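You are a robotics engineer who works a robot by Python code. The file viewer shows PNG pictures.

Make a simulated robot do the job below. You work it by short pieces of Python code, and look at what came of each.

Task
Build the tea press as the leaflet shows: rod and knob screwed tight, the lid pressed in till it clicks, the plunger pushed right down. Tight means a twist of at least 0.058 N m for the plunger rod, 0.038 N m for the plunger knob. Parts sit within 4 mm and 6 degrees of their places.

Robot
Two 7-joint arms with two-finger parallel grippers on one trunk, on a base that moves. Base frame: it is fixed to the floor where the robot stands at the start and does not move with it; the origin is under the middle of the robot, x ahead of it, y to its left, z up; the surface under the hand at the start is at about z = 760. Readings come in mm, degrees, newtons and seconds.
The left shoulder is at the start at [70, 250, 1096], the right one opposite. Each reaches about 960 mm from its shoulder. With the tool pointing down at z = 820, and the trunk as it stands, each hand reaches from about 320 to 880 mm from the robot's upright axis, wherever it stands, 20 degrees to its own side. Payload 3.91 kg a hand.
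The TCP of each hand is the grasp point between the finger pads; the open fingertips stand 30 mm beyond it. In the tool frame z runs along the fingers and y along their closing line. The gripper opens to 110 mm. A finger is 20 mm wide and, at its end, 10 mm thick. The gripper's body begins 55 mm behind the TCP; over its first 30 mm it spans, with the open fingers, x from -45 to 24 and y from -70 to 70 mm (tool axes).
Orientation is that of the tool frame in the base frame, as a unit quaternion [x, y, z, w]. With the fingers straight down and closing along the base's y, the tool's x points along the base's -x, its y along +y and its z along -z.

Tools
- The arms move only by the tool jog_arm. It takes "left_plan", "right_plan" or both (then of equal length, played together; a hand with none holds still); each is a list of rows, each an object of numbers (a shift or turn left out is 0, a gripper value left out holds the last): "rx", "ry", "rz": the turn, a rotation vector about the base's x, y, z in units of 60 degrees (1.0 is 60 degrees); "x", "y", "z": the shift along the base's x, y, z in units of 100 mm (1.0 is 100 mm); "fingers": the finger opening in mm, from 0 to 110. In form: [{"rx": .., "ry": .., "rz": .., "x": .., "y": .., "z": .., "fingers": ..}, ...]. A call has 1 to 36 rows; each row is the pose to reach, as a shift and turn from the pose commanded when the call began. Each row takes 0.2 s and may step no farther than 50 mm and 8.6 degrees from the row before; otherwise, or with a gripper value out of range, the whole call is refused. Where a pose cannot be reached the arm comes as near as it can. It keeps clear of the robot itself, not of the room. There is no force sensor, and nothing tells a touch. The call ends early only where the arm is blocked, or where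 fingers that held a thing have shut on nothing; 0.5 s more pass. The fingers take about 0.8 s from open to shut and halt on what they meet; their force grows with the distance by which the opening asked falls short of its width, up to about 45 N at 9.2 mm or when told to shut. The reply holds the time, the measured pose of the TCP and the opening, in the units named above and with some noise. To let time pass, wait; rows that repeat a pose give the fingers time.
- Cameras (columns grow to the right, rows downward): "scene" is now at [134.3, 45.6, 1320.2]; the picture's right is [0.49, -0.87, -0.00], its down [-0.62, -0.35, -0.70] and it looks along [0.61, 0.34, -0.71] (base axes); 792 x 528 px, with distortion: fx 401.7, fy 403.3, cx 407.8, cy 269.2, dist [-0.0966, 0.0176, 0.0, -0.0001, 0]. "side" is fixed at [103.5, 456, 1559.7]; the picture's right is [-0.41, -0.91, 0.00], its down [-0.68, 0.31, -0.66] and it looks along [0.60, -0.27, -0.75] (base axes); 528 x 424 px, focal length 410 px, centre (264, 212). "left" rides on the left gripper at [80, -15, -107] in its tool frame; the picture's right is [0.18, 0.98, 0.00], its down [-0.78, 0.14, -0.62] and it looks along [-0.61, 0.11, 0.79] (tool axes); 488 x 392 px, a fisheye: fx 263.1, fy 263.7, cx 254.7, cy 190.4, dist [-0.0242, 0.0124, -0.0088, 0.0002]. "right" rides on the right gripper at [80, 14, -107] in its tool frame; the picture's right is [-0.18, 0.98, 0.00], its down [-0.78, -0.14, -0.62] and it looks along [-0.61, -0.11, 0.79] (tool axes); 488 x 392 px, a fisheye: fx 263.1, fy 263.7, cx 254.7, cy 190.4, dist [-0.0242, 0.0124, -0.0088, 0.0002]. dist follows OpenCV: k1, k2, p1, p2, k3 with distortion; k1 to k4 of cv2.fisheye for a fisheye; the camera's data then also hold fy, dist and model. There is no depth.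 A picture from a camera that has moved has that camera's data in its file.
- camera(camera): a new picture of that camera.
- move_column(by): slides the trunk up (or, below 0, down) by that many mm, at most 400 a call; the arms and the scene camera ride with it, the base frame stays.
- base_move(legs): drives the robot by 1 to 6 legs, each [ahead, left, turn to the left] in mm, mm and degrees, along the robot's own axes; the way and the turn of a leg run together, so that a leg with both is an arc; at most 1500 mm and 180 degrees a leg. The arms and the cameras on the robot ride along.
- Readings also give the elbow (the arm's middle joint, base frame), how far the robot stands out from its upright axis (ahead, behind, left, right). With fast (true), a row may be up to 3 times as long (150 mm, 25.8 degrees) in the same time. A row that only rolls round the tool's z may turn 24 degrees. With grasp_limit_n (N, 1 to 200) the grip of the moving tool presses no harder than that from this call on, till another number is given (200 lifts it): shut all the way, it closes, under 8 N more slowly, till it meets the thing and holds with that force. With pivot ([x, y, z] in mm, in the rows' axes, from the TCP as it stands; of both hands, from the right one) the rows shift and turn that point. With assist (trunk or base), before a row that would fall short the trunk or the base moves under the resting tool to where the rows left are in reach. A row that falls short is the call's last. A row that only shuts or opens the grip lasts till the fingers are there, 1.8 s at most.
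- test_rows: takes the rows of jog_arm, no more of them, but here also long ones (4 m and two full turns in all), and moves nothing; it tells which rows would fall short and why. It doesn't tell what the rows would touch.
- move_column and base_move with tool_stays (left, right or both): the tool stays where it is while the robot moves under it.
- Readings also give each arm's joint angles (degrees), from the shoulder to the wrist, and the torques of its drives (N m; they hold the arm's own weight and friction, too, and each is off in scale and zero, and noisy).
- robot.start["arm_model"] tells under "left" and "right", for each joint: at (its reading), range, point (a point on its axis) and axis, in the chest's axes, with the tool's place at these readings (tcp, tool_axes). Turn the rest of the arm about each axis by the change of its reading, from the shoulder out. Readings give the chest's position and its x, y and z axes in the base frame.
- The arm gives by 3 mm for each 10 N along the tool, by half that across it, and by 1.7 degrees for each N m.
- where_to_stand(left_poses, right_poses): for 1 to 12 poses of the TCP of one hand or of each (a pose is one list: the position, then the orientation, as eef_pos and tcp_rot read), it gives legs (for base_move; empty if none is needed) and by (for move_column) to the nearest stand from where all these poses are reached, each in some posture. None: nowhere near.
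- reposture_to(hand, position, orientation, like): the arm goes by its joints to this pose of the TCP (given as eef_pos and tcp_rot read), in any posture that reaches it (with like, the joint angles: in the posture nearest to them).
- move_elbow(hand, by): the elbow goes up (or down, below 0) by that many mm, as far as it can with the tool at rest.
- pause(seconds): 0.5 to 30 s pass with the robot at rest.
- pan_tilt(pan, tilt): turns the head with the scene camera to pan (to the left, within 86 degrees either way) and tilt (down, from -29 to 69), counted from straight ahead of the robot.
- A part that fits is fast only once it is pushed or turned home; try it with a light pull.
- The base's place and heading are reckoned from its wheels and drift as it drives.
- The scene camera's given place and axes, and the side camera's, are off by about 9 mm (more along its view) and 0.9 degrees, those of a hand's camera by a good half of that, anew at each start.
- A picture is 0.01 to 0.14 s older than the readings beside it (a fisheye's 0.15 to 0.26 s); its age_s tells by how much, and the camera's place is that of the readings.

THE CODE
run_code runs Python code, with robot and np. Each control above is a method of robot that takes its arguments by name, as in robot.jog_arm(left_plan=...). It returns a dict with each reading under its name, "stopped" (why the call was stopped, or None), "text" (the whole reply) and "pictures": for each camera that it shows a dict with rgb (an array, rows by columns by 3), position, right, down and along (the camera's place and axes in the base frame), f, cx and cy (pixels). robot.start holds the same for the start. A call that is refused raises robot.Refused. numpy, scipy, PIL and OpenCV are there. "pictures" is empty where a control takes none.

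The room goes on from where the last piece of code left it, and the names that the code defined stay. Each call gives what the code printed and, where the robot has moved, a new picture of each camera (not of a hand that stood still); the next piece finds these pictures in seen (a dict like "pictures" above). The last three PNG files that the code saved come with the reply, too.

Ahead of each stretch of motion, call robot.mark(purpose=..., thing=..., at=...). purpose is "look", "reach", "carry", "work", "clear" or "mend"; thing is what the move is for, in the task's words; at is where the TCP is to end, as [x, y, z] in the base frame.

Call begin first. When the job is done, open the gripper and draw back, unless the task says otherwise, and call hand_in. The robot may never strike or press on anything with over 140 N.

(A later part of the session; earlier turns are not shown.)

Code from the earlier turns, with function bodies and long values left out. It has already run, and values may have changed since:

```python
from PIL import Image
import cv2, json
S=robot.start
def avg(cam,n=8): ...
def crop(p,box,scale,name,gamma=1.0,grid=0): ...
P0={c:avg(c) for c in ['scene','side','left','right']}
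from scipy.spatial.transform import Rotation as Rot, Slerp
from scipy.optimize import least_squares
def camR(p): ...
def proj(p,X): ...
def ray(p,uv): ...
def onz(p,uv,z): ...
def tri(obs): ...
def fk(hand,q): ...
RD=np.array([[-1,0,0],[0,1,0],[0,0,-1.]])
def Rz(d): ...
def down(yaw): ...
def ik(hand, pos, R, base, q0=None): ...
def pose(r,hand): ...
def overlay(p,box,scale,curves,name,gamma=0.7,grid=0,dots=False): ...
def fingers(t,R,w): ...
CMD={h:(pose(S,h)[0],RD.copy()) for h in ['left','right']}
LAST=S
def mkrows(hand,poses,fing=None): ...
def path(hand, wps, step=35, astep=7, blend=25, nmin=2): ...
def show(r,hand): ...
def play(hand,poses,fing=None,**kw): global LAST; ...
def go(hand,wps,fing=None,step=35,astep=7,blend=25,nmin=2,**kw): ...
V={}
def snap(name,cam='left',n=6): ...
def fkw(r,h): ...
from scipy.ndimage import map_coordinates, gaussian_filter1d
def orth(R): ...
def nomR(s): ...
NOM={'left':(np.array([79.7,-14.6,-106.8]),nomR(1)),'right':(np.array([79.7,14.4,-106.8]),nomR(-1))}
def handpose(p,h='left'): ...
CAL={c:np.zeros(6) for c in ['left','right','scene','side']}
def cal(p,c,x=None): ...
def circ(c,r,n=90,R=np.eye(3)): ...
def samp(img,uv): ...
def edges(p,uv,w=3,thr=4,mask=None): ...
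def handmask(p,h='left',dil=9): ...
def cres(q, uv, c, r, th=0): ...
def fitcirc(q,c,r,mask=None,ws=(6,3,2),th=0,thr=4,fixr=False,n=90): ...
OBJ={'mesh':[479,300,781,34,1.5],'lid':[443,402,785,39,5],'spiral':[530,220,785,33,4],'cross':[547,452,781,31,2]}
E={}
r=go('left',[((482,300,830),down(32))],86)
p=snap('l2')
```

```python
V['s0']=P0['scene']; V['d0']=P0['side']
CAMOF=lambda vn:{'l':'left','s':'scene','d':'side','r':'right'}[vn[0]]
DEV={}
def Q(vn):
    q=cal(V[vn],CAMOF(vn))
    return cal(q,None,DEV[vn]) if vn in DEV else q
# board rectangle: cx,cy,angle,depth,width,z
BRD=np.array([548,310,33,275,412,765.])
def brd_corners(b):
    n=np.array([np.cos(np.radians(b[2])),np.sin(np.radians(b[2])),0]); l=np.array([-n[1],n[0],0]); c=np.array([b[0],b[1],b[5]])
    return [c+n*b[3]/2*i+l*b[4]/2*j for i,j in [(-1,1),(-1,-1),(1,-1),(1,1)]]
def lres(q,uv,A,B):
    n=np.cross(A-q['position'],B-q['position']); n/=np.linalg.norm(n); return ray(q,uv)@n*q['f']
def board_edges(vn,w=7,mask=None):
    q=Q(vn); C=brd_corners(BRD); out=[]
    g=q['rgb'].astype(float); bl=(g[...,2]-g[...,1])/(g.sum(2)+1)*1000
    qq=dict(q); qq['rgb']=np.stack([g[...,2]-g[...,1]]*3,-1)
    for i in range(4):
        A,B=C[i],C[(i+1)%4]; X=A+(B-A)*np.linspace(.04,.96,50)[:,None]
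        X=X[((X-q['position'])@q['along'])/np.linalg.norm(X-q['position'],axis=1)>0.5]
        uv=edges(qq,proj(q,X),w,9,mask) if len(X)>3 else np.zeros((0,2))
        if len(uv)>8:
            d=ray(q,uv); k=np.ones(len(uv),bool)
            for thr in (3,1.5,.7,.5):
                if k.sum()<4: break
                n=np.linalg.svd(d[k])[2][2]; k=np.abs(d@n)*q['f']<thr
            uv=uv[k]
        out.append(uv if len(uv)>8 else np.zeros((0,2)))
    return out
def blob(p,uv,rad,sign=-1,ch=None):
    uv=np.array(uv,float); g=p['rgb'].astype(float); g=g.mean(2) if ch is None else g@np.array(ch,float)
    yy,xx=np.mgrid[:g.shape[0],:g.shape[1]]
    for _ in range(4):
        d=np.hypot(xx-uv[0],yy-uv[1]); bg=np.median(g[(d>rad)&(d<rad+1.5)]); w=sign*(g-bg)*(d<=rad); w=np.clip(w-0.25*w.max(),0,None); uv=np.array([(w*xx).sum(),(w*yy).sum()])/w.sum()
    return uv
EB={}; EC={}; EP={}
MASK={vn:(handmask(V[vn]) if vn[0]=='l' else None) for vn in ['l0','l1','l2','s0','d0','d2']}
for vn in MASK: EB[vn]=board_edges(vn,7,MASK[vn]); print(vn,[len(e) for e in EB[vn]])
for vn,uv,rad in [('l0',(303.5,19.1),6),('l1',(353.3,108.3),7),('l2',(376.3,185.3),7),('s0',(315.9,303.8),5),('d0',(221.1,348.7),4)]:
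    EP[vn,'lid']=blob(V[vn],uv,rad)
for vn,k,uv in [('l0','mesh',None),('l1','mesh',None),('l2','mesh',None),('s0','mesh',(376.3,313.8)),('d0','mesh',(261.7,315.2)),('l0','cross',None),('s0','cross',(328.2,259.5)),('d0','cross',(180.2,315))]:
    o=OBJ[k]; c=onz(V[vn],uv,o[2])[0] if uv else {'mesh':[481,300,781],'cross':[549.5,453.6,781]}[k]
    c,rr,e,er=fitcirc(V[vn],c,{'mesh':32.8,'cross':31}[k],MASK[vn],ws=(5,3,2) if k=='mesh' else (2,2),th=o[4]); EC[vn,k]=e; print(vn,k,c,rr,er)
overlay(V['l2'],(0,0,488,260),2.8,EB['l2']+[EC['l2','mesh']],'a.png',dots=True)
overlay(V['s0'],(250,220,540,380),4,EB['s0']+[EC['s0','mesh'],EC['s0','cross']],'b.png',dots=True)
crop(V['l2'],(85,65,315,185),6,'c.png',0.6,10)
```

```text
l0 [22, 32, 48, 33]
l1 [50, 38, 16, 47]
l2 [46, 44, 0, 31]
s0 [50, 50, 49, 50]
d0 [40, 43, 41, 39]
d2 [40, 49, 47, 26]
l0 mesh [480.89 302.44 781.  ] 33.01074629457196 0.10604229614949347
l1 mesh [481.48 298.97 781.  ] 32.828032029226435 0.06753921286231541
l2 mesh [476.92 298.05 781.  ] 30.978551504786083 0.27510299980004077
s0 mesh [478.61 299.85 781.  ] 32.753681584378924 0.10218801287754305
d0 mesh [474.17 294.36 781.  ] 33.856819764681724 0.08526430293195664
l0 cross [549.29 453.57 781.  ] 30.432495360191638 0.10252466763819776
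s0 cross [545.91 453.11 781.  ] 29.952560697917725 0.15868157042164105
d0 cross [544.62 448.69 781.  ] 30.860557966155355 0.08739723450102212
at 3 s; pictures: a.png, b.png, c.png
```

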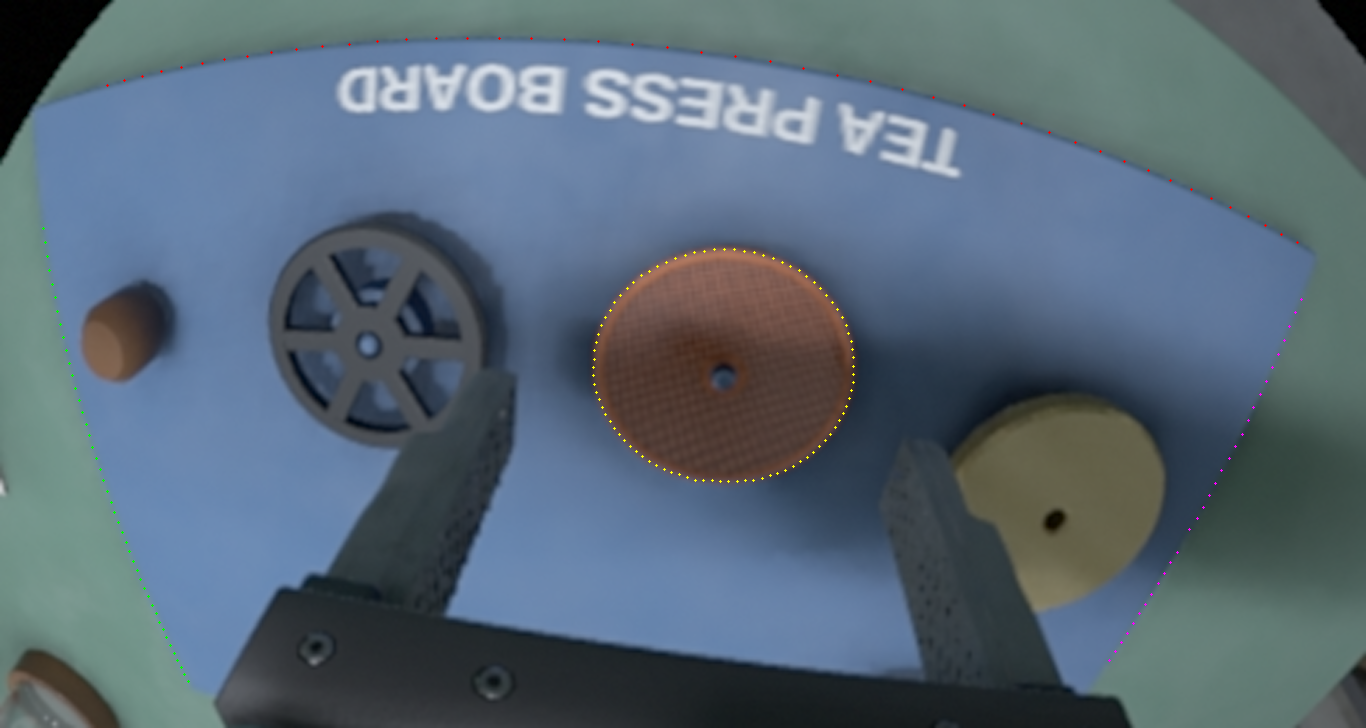

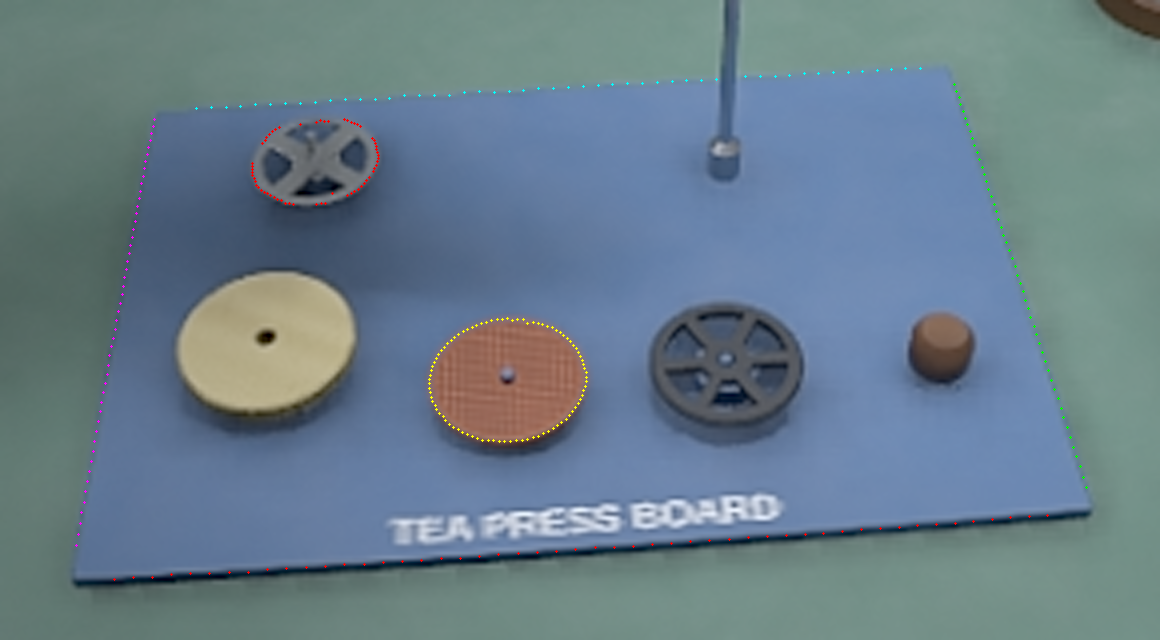

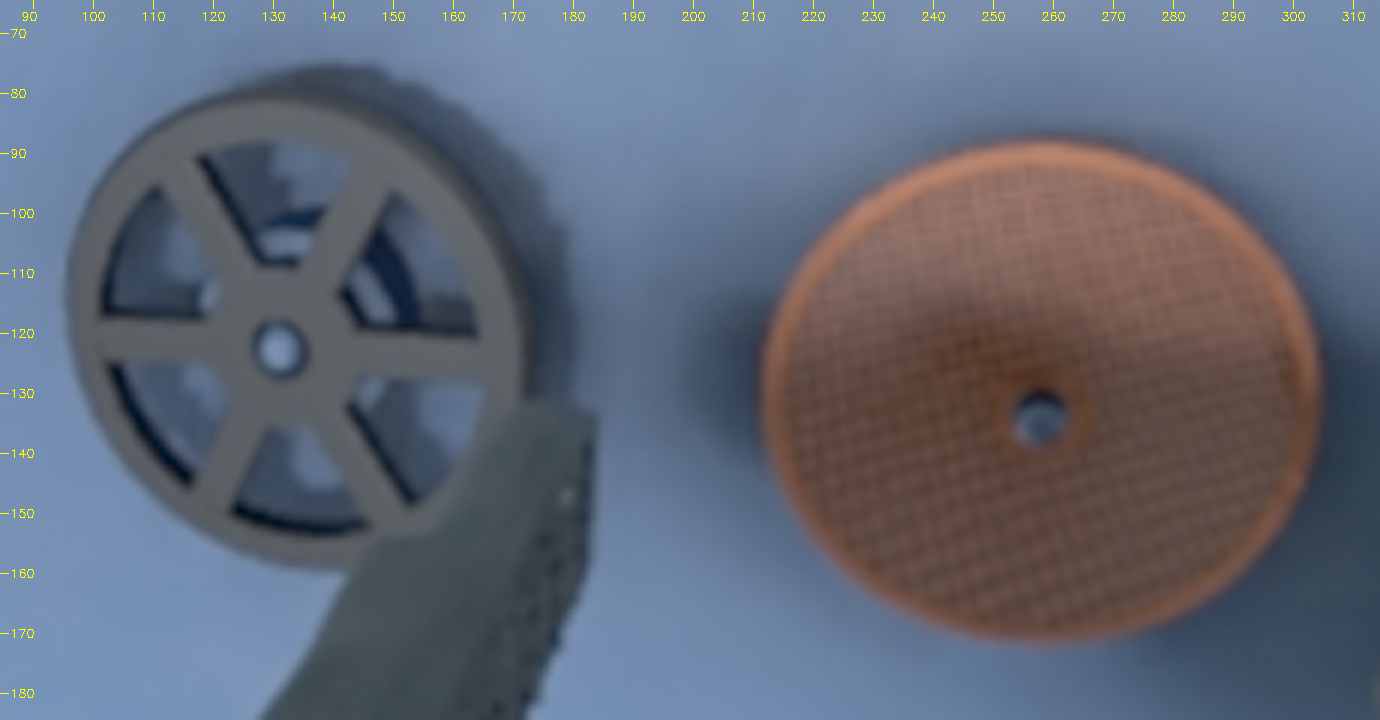

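```python
def settle(hand='left',s=0.5):
    global LAST
    LAST=robot.pause(seconds=s); show(LAST,hand); return LAST
def hp(vn,h='left'):
    t,R=handpose(V[vn],h); print('  camTCP',t,'-cmd',t-V[vn]['cmd'][h][0],Rot.from_matrix(R@V[vn]['cmd'][h][1].T).as_rotvec(degrees=True)); return t,R
V['l2old']=V['l2']
settle(); p=snap('l2'); hp('l2'); MASK['l2']=handmask(p)
c,rr,e,er=fitcirc(p,[481,298,781],32.8,MASK['l2'],ws=(7,3,2),th=1.5); EC['l2','mesh']=e; print(c,rr,er,p['age_s'])
crop(p,(0,0,488,260),2.8,'a.png',0.7,20)
```

```text
left t 3.9 stop None pos [482.3 298.3 832.5] err [ 0.3 -1.7  2.5] rerr [ 0.05  0.25 -0.31] w 85.9
   q [68.6, 62.5, -76.1, 120.4, 78.9, -90.4, 88.4] tq [15.5, 4.62, 8.04, 4.83, -0.01, -0.19, 0.08] elbow [257.8, 596.1, 1026.5] chest [4.2, 1.2, 1095.4]
  camTCP [482.4  299.62 833.47] -cmd [ 0.4  -0.38  3.47] [-0.01  0.22 -0.27]
[480.29 300.18 781.  ] 32.09822331328917 0.20697168383526146 0.191
at 4 s; pictures: scene, side, a.png
```

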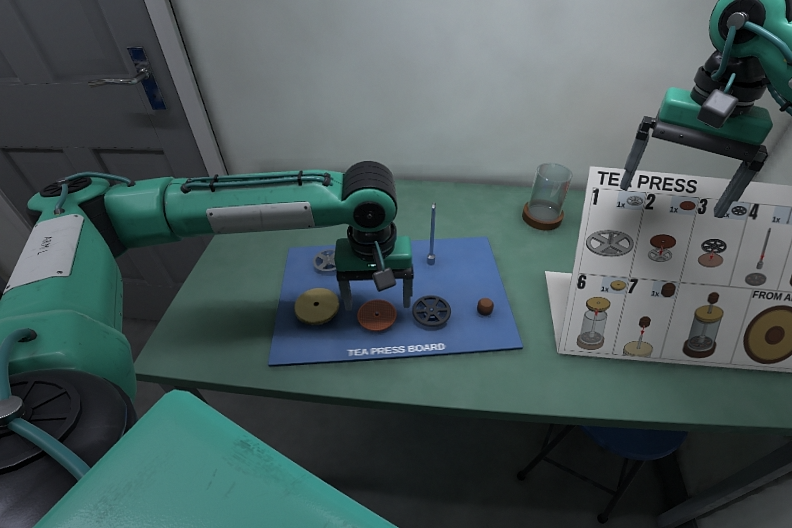

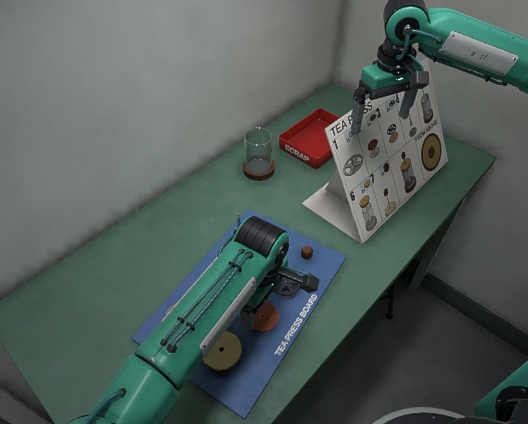

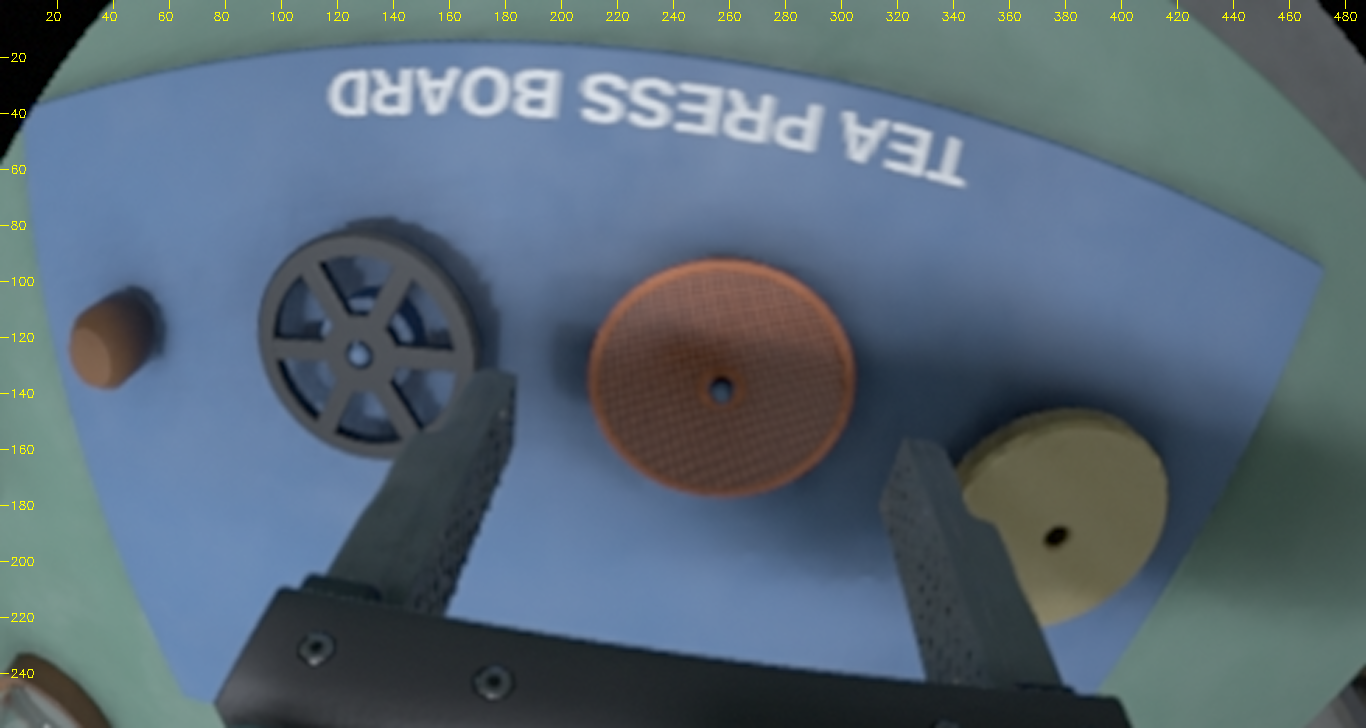

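```python
EB['l2']=board_edges('l2',7,MASK['l2']); EP['l2','lid']=blob(V['l2'],(377,191),7)
EP['l2','pin']=blob(V['l2'],(128,126),3.5,+1); EP['l1','pin']=blob(V['l1'],(163.4,98.6),2.6,+1); EP['l0','pin']=blob(V['l0'],(164.2,59.8),2,+1)
EP['s0','pin']=blob(V['s0'],(431,309.1),1.8,+1); EP['d0','pin']=blob(V['d0'],(285.3,281),1.6,+1)
def nomcam(h):
    q=dict(P0[h]); q['position']=NOM[h][0]; q['right'],q['down'],q['along']=NOM[h][1].T; return q
def fsegs(w,f=(0,0,0,0)):
    out=[]
    for s in(-1,1):
        y=s*(w/2+f[0])
        out+=[(np.array([-10-f[1],y,-28.]),np.array([-10-f[1],y,25.])),(np.array([-7,y,30+f[2]]),np.array([7,y,30.+f[2]])),(np.array([10+f[1],y+s*1.5,30+f[2]]),np.array([10+f[1],y+s*6,30.+f[2]])),(np.array([10+f[1],y+s*(8.5+f[3]),10]),np.array([10+f[1],y+s*(8.5+f[3]),25.]))]
    return out
EF={}
def finger_edges(vn,w=5):
    h=CAMOF(vn); q=cal(nomcam(h),h); q['rgb']=V[vn]['rgb']
    return [edges(q,proj(q,A+(B-A)*np.linspace(0,1,max(4,int(np.linalg.norm(B-A)/2.5)))[:,None]),w,3) for A,B in fsegs(V[vn]['reading'][h+'_gripper_width'])]
for vn in ['l0','l1','l2']: EF[vn]=finger_edges(vn)
CYL={'mesh':np.array([481,300,778,33,1.5]),'cross':np.array([549,453,779,30.5,2])}
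PTS={'lid':np.array([446,402,783.]),'pin':np.array([531,222,783.])}
FP=np.zeros(4); SIG={'l1':(4,0.5)}
def BA(sig=(0.5,0.1),verbose=True):
    global BRD,FP
    views=sorted({k for k in EB}|{k[0] for k in EC}|{k[0] for k in EP}); cams=sorted({CAMOF(v) for v in views}|{CAMOF(v) for v in EF})
    dv=[v for v in views if v[0] in 'lr']
    blocks=[('c'+c,CAL[c]) for c in cams]+[('v'+v,DEV.get(v,np.zeros(6))) for v in dv]+[('y'+k,v) for k,v in CYL.items()]+[('p'+k,v) for k,v in PTS.items()]+[('b',BRD),('f',FP)]
    idx={}; n=0
    for k,v in blocks: idx[k]=slice(n,n+len(v)); n+=len(v)
    x0=np.concatenate([v for k,v in blocks]).astype(float)
    def f(x,rep=False):
        G=lambda k:x[idx[k]]; q={}
        for v in views:
            q[v]=cal(V[v],None,G('c'+CAMOF(v)))
            if v in dv: q[v]=cal(q[v],None,G('v'+v))
        R={}; C=brd_corners(G('b'))
        for v,es in EB.items():
            for i,e in enumerate(es):
                if len(e): R[v,'b',i]=lres(q[v],e,C[i],C[(i+1)%4])/(1.6 if i==0 else 0.9)
        for (v,k),e in EC.items(): y=G('y'+k); R[v,k]=cres(q[v],e,y[:3],y[3],y[4])/0.7
        for (v,k),e in EP.items(): R[v,k,'p']=(proj(q[v],G('p'+k))[0]-e)/0.2
        for v,es in EF.items():
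            h=CAMOF(v); qq=cal(nomcam(h),None,G('c'+h))
            R[v,'f']=np.concatenate([lres(qq,e,A,B) for e,(A,B) in zip(es,fsegs(V[v]['reading'][h+'_gripper_width'],G('f'))) if len(e)])/1.2
        if rep: return R
        rr=np.concatenate(list(R.values())); rr=np.sign(rr)*np.sqrt(np.log1p(rr**2))
        pr=[G('c'+c)/(np.r_[[4]*3,[.5]*3] if c in('left','right') else np.r_[[9]*3,[.9]*3]) for c in cams]
        pr+=[G('v'+v)/np.repeat(SIG.get(v,sig),3) for v in dv]+[G('f')/[.4,.4,.4,2]]+[[(G('y'+k)[4]-CYL[k][4])/1] for k in CYL]
        return np.concatenate([rr]+pr)
    s=least_squares(f,x0,x_scale='jac',max_nfev=25); x=s.x; sd=np.sqrt(np.diag(np.linalg.pinv(s.jac.T@s.jac)))
    for c in cams: CAL[c]=x[idx['c'+c]]
    for v in dv: DEV[v]=x[idx['v'+v]]
    for k in CYL: CYL[k]=x[idx['y'+k]]
    for k in PTS: PTS[k]=x[idx['p'+k]]
    BRD=x[idx['b']]; FP=x[idx['f']]
    if verbose:
        for k in idx: print(k,x[idx[k]],'+-',sd[idx[k]])
        print({k:round(float(np.median(np.abs(v))),2) for k,v in f(x,True).items()},s.cost)
BA()
q=cal(nomcam('left'),'left'); q['rgb']=V['l1']['rgb']
overlay(q,(80,110,420,270),4,fingers(np.zeros(3),np.eye(3),92.1),'a.png',0.5,20)
```

```text
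cleft [ 2.72  0.07 -4.79 -0.18 -0.31 -0.35] +- [0.43 0.46 1.12 0.12 0.14 0.12]
cscene [-2.88 -2.55 -5.44 -0.16  0.29  0.58] +- [2.37 1.9  2.16 0.14 0.19 0.14]
cside [-5.13  1.   11.93 -0.03 -0.26 -0.05] +- [3.03 2.88 2.49 0.18 0.2  0.16]
vl0 [ 0.21 -0.03 -0.01 -0.02  0.   -0.04] +- [0.45 0.47 0.45 0.09 0.08 0.08]
vl1 [2.03 0.11 0.11 0.01 0.02 0.08] +- [0.6  0.81 0.47 0.16 0.1  0.11]
vl2 [-0.22 -0.07 -0.08  0.   -0.02  0.01] +- [0.44 0.48 0.45 0.09 0.08 0.08]
ymesh [479.81 301.41 778.8   33.57  -0.  ] +- [0.68 0.55 1.47 0.14 0.47]
ycross [548.23 454.28 780.74  30.76   0.57] +- [0.92 0.84 1.59 0.18 0.66]
plid [443.75 402.67 786.21] +- [0.71 0.73 1.42]
ppin [531.13 222.21 783.64] +- [0.85 0.61 1.51]
b [545.64 309.16  33.14 277.86 417.28 766.84] +- [0.81 0.66 0.17 1.01 1.49 1.45]
f [ 0.39 -0.41  0.02  0.72] +- [0.31 0.17 0.4  0.28]
{('l0', 'b', 0): 0.07, ('l0', 'b', 1): 0.05, ('l0', 'b', 2): 0.09, ('l0', 'b', 3): 0.07, ('l1', 'b', 0): 0.08, ('l1', 'b', 1): 0.07, ('l1', 'b', 2): 0.07, ('l1', 'b', 3): 0.1, ('l2', 'b', 0): 0.1, ('l2', 'b', 1): 0.08, ('l2', 'b', 3): 0.12, ('s0', 'b', 0): 0.15, ('s0', 'b', 1): 0.06, ('s0', 'b', 2): 0.1, ('s0', 'b', 3): 0.08, ('d0', 'b', 0): 0.06, ('d0', 'b', 1): 0.05, ('d0', 'b', 2): 0.04, ('d0', 'b', 3): 0.05, ('d2', 'b', 0): 0.06, ('d2', 'b', 1): 0.08, ('d2', 'b', 2): 0.04, ('d2', 'b', 3): 0.1, ('l0', 'mesh'): 0.23, ('l1', 'mesh'): 0.18, ('l2', 'mesh'): 0.2, ('s0', 'mesh'): 0.11, ('d0', 'mesh'): 0.11, ('l0', 'cross'): 0.14, ('s0', 'cross'): 0.19, ('d0', 'cross'): 0.12, ('l0', 'lid', 'p'): 0.27, ('l1', 'lid', 'p'): 0.45, ('l2', 'lid', 'p'): 0.43, ('s0', 'lid', 'p'): 0.18, ('d0', 'lid', 'p'): 0.4, ('l2', 'pin', 'p'): 0.28, ('l1', 'pin', 'p'): 0.13, ('l0', 'pin', 'p'): 0.27, ('s0', 'pin', 'p'): 0.16, ('d0', 'pin', 'p'): 0.53, ('l0', 'f'): 0.11, ('l1',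 'f'): 0.08, ('l2', 'f'): 0.2} 58.016016889109174
at 4 s; pictures: a.png
```

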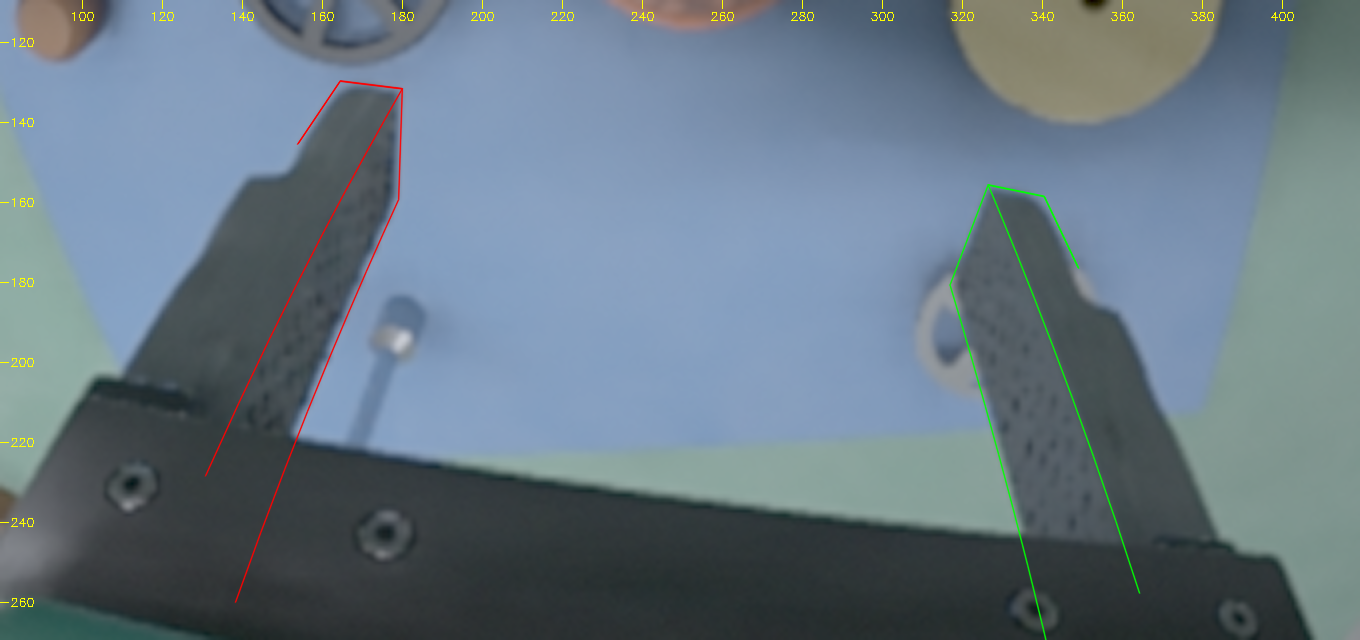

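```python
r=go('left',[((479.5,301.8,799.5),down(32))],None,step=12)
settle(); p=snap('l3'); t,R=hp('l3'); MASK['l3']=handmask(p)
c,rr,e,er=fitcirc(Q('l3'),CYL['mesh'][:3],33.5,MASK['l3'],ws=(6,3,2)); EC['l3','mesh']=e; print(c,rr,er,R.T@(c-t))
EB['l3']=board_edges('l3',5,MASK['l3'])
overlay(Q('l3'),(0,0,488,260),2.8,EB['l3']+[e],'a.png',dots=True)
```

```text
left t 5.2 stop None pos [479.3 301.4 800. ] err [-0.2 -0.4  0.5] rerr [ 0.05  0.25 -0.31] w 85.9
   q [65.3, 62.6, -77.5, 119.8, 75.5, -87.2, 88.1] tq [14.74, 4.69, 8.04, 5.26, -0.15, -0.13, 0.24] elbow [253.5, 594.9, 1013.5] chest [4.2, 1.2, 1095.4]
left t 5.7 stop None pos [479.1 301.4 800. ] err [-0.4 -0.4  0.5] rerr [ 0.05  0.25 -0.31] w 85.9
   q [65.3, 62.6, -77.6, 119.9, 75.5, -87.2, 88.1] tq [15.23, 5.44, 7.78, 4.8, -0.01, -0.16, 0.02] elbow [253.5, 594.9, 1013.5] chest [4.2, 1.2, 1095.4]
  camTCP [479.98 300.45 800.42] -cmd [ 0.48 -1.35  0.92] [-0.01  0.26 -0.33]
[481.22 300.56 778.8 ] 33.38871746263524 0.10173175102544807 [-1.19 -0.61 21.61]
at 6 s; pictures: scene, left, side, a.png
```

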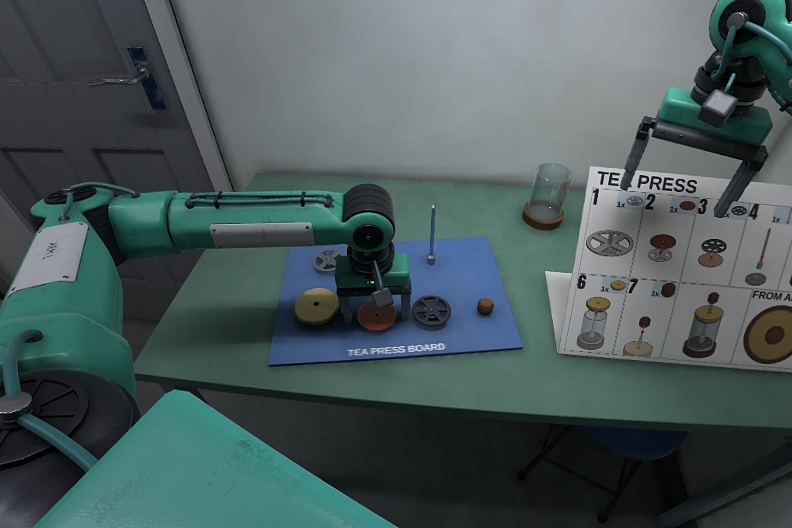

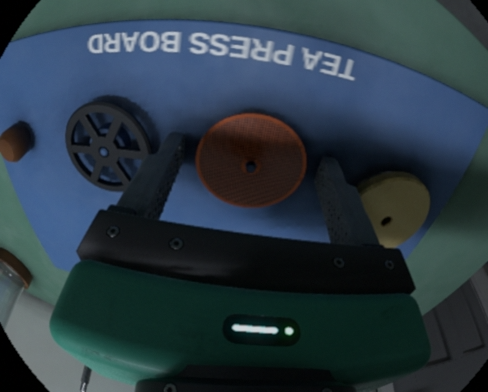

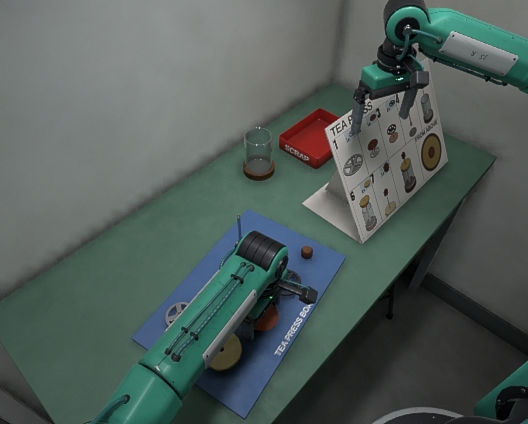

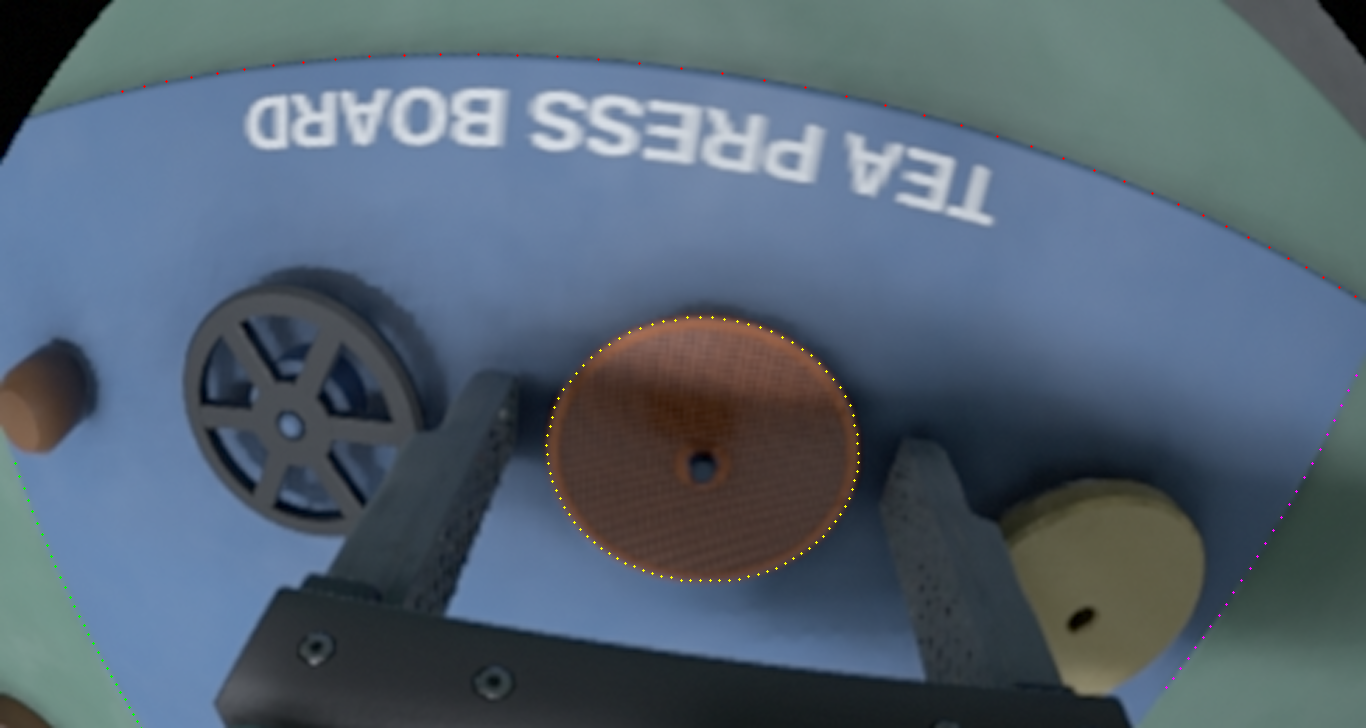

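```python
def grip(hand,w,n=None):
    kw={} if n is None else dict(grasp_limit_n=n)
    return play(hand,[CMD[hand]],w,**kw)
r=grip('left',0,15)
p=snap('l4'); t,R=hp('l4'); MASK['l4']=handmask(p)
c,rr,e,er=fitcirc(Q('l4'),CYL['mesh'][:3],33.5,MASK['l4'],ws=(6,3,2)); print(c,rr,er,R.T@(c-t))
overlay(Q('l4'),(150,90,360,240),5,[e],'a.png',dots=True)
if 62<r['left_gripper_width']<70:
    robot.mark(purpose='carry',thing='filter mesh',at=[548,454,805])
    r=go('left',[((479.5,301.8,835),down(32)),((500,350,865),down(32)),((575,471,865),down(32))],None,step=25,blend=15)
    settle(); p=snap('l5'); hp('l5'); snap('s5','scene'); snap('d5','side')
    crop(p,(0,0,488,260),2.8,'b.png',0.7,20)
```

```text
left t 7.4 stop None pos [479.4 301.6 800.1] err [-0.1 -0.2  0.6] rerr [-0.2   0.3   0.05] w 66.3
   q [65.2, 62.7, -77.4, 119.8, 75.5, -87.1, 88.3] tq [14.1, 4.5, 7.38, 5.4, 0.14, -0.21, 0.05] elbow [253.2, 597.9, 1014.5] chest [4.3, 1.2, 1095.4]
  camTCP [478.4  300.16 800.36] -cmd [-1.1  -1.64  0.86] [-0.13  0.21  0.18]
[478.48 300.37 778.8 ] 33.32114532923103 0.10486481833566148 [-0.27  0.13 21.56]
left t 10.3 stop None pos [574.5 469.4 866. ] err [-0.5 -1.6  1. ] rerr [-0.06  0.22  0.05] w 66.2
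   q [71.6, 68.2, -71.6, 95.7, 83.4, -91.7, 58.4] tq [17.21, 5.06, 9.51, 3.99, -0.13, -0.19, 0.08] elbow [229.3, 614.5, 1048.5] chest [4.4, 1.5, 1096.1]
left t 10.8 stop None pos [574.4 469.8 865.9] err [-0.6 -1.2  0.9] rerr [-0.03  0.11  0.05] w 66.2
   q [71.5, 68.3, -71.6, 95.8, 83.3, -91.6, 58.4] tq [15.65, 5.53, 9.35, 3.4, -0.06, -0.13, 0.07] elbow [231.3, 613.4, 1046.4] chest [4.3, 1.4, 1096.1]
  camTCP [573.98 469.33 867.35] -cmd [-1.02 -1.67  2.35] [-0.16  0.09  0.11]
at 11 s; pictures: scene, left, side, a.png, b.png
```

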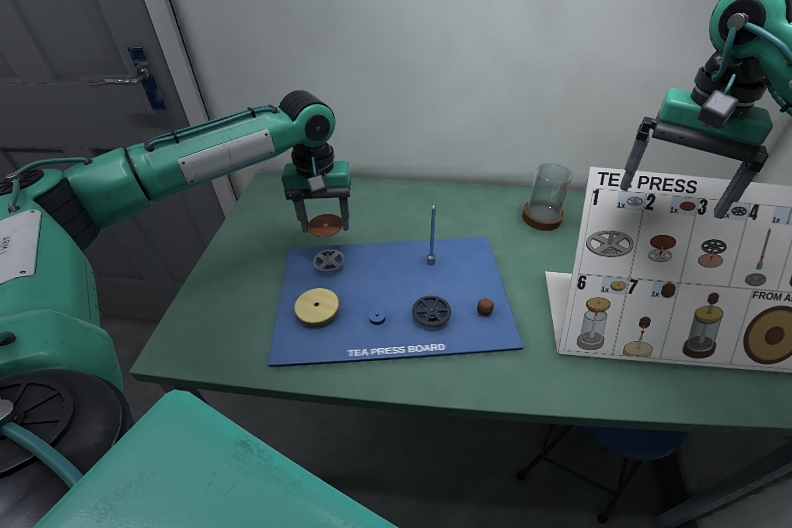

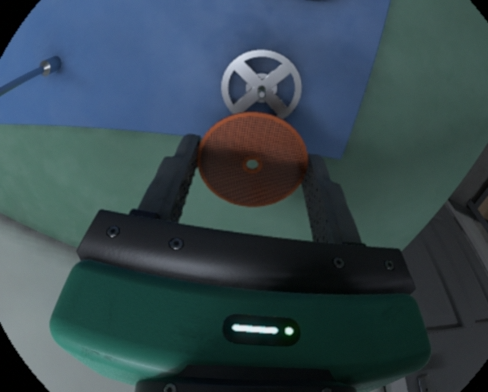

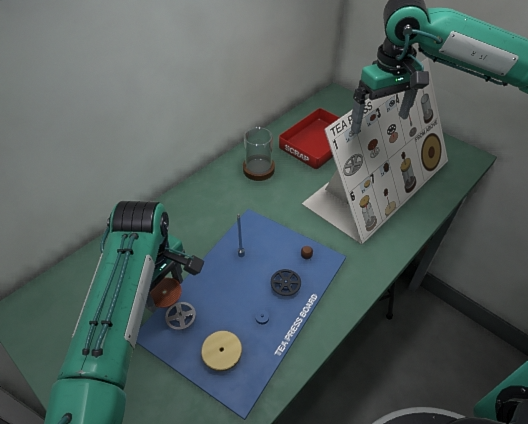

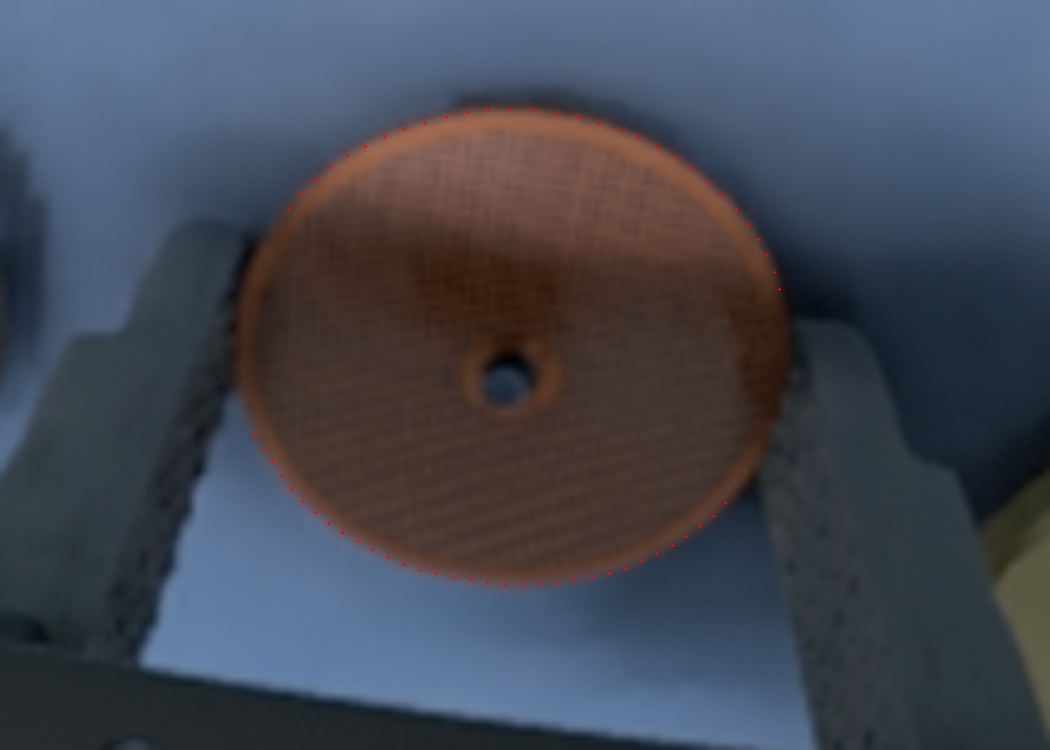

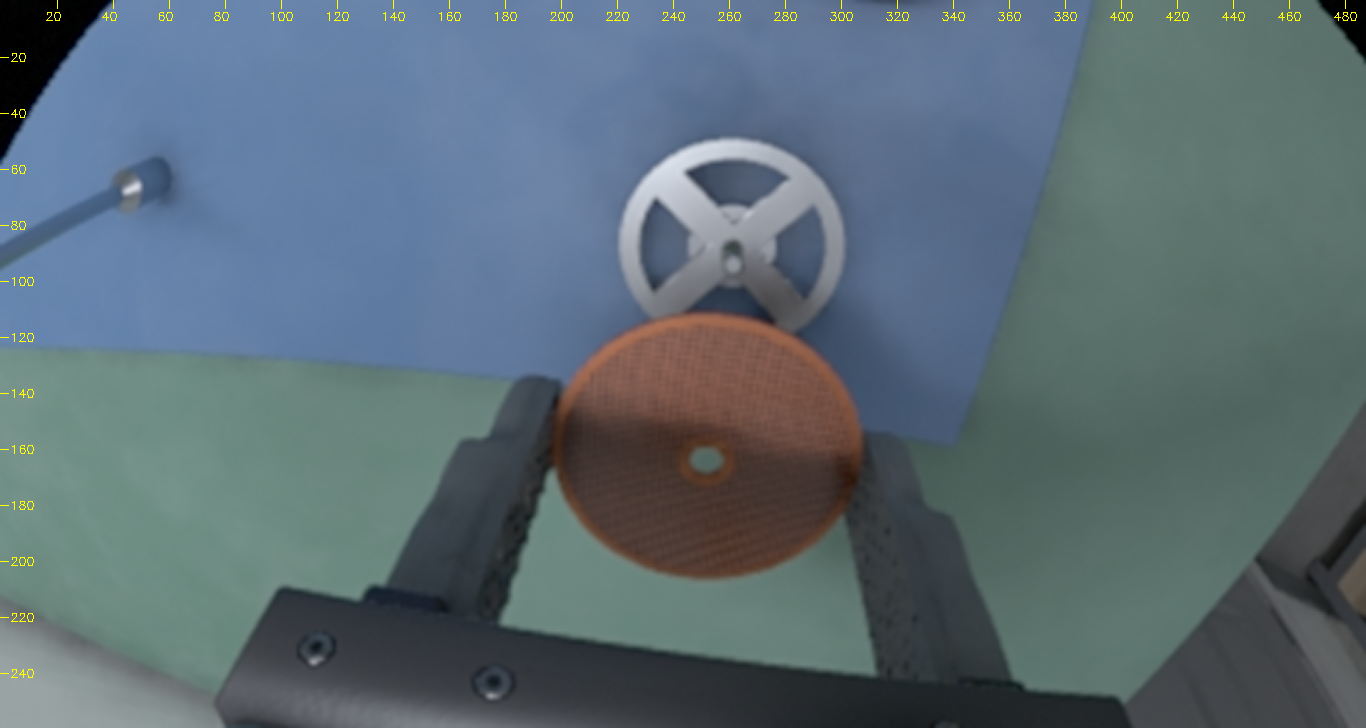

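```python
MASK['l5']=handmask(V['l5'])
def discmask(vn,r=36,z=21.5):
    q=cal(nomcam('left'),'left'); cv2.fillConvexPoly(MASK[vn],cv2.convexHull(np.round(proj(q,circ([0,0,z],r))).astype(np.int32)),1)
def held(vn,r,z,th=0,fixr=False):
    # disc in the hand, in tool axes (uses a z-flipped frame so that 'up' is up)
    q=cal(nomcam('left'),'left'); q['rgb']=V[vn]['rgb']
    for k in ['position','right','down','along']: q[k]=RD@q[k]
    c,rr,e,er=fitcirc(q,[0,0,-z],r,handmask(V[vn],dil=5),ws=(5,3,2),th=th,fixr=fixr); return RD@c,rr,er
print(held('l4',33.3,21.6),held('l5',33.3,21.6))
discmask('l5')
c,rr,e,er=fitcirc(Q('l5'),CYL['cross'][:3],31,MASK['l5'],ws=(3.5,2,2)); EC['l5','cross']=e; print(c,rr,er)
EB['l5']=board_edges('l5',6,MASK['l5']); EB['l4']=board_edges('l4',6,MASK['l4'])
for vn in['l3','l4']:
    EP[vn,'lid']=blob(V[vn],proj(Q(vn),PTS['lid'])[0],8); EP[vn,'pin']=blob(V[vn],proj(Q(vn),PTS['pin'])[0],4,+1)
BA((0.8,0.15))
a=crop(V['l5'],(215,40,310,125),9,None,0.9,10); b=crop(V['l5'],(230,140,275,185),17,None,0.7,10)
Image.fromarray(np.hstack([a,b])).save('a.png')
a=crop(V['s5'],(300,200,355,280),10,None,0.7,10); b=crop(V['s5'],(355,295,400,335),20,None,0.7,10)
Image.fromarray(np.hstack([a,b])).save('b.png')
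```

```text
(array([-0.33,  0.14, 21.6 ]), np.float64(33.37933583748016), np.float64(0.11009862784717461)) (array([-0.25,  0.06, 21.6 ]), np.float64(33.273998081433746), np.float64(0.09800096603041716))
[549.34 454.72 780.74] 30.842973478694592 0.09802534601717412
cleft [ 2.82 -0.   -4.54 -0.19 -0.35 -0.36] +- [0.39 0.44 1.13 0.11 0.13 0.11]
cscene [-1.7  -2.18 -7.21 -0.15  0.27  0.58] +- [2.27 1.85 2.19 0.14 0.18 0.13]
cside [-4.98  0.99  9.98  0.01 -0.27 -0.05] +- [2.96 2.87 2.47 0.17 0.19 0.15]
vl0 [ 0.29  0.36 -0.15 -0.06 -0.01 -0.06] +- [0.62 0.66 0.62 0.11 0.09 0.09]
vl1 [1.33 0.26 0.08 0.01 0.05 0.08] +- [0.61 0.77 0.49 0.15 0.1  0.1 ]
vl2 [-1.06 -0.35  0.09  0.02 -0.    0.04] +- [0.44 0.5  0.4  0.11 0.08 0.08]
vl3 [ 0.82 -0.74 -0.47  0.01 -0.   -0.04] +- [0.44 0.51 0.41 0.11 0.08 0.08]
vl4 [ 0.13  0.91  0.6  -0.05 -0.03  0.02] +- [0.47 0.52 0.41 0.12 0.09 0.08]
vl5 [-0.05 -0.41 -0.1   0.04  0.   -0.01] +- [0.6  0.59 0.56 0.13 0.13 0.09]
ymesh [480.66 301.09 777.37  33.72   0.  ] +- [0.64 0.54 1.32 0.13 0.37]
ycross [549.33 454.61 779.2   31.     0.07] +- [0.79 0.76 1.45 0.17 0.63]
plid [444.47 402.8  784.8 ] +- [0.63 0.7  1.3 ]
ppin [532.34 221.4  781.96] +- [0.82 0.59 1.36]
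b [546.67 308.79  33.16 279.02 418.97 765.66] +- [0.74 0.61 0.15 0.95 1.43 1.33]
f [ 0.32 -0.42  0.04  0.7 ] +- [0.31 0.17 0.4  0.28]
{('l0', 'b', 0): 0.11, ('l0', 'b', 1): 0.06, ('l0', 'b', 2): 0.07, ('l0', 'b', 3): 0.09, ('l1', 'b', 0): 0.08, ('l1', 'b', 1): 0.09, ('l1', 'b', 2): 0.07, ('l1', 'b', 3): 0.11, ('l2', 'b', 0): 0.05, ('l2', 'b', 1): 0.06, ('l2', 'b', 3): 0.09, ('s0', 'b', 0): 0.18, ('s0', 'b', 1): 0.06, ('s0', 'b', 2): 0.11, ('s0', 'b', 3): 0.07, ('d0', 'b', 0): 0.06, ('d0', 'b', 1): 0.07, ('d0', 'b', 2): 0.05, ('d0', 'b', 3): 0.08, ('d2', 'b', 0): 0.06, ('d2', 'b', 1): 0.08, ('d2', 'b', 2): 0.04, ('d2', 'b', 3): 0.09, ('l3', 'b', 0): 0.05, ('l3', 'b', 1): 0.06, ('l3', 'b', 3): 0.14, ('l5', 'b', 2): 0.05, ('l5', 'b', 3): 0.08, ('l4', 'b', 0): 0.17, ('l4', 'b', 1): 0.07, ('l4', 'b', 3): 0.11, ('l0', 'mesh'): 0.21, ('l1', 'mesh'): 0.21, ('l2', 'mesh'): 0.18, ('s0', 'mesh'): 0.1, ('d0', 'mesh'): 0.13, ('l0', 'cross'): 0.12, ('s0', 'cross'): 0.18, ('d0', 'cross'): 0.13, ('l3', 'mesh'): 0.23, ('l5', 'cross'): 0.11, ('l0', 'lid', 'p'): 0.39, ('l1', 'lid', 'p'): 0.58, ('l2', 'lid', 'p'): 0.13, ('s0', 'lid', 'p'): 0.2, ('d0', 'lid', 'p'): 0.51, ('l2', 'pin', 'p'): 0.28, ('l1', 'pin', 'p'): 0.2, ('l0', 'pin', 'p'): 0.07, ('s0', 'pin', 'p'): 0.35, ('d0', 'pin', 'p'): 0.53, ('l3', 'lid', 'p'): 0.12, ('l3', 'pin', 'p'): 0.03, ('l4', 'lid', 'p'): 0.1, ('l4', 'pin', 'p'): 0.22, ('l0', 'f'): 0.13, ('l1', 'f'): 0.08, ('l2', 'f'): 0.2} 66.2709917111037
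at 11 s; pictures: a.png, b.png
```

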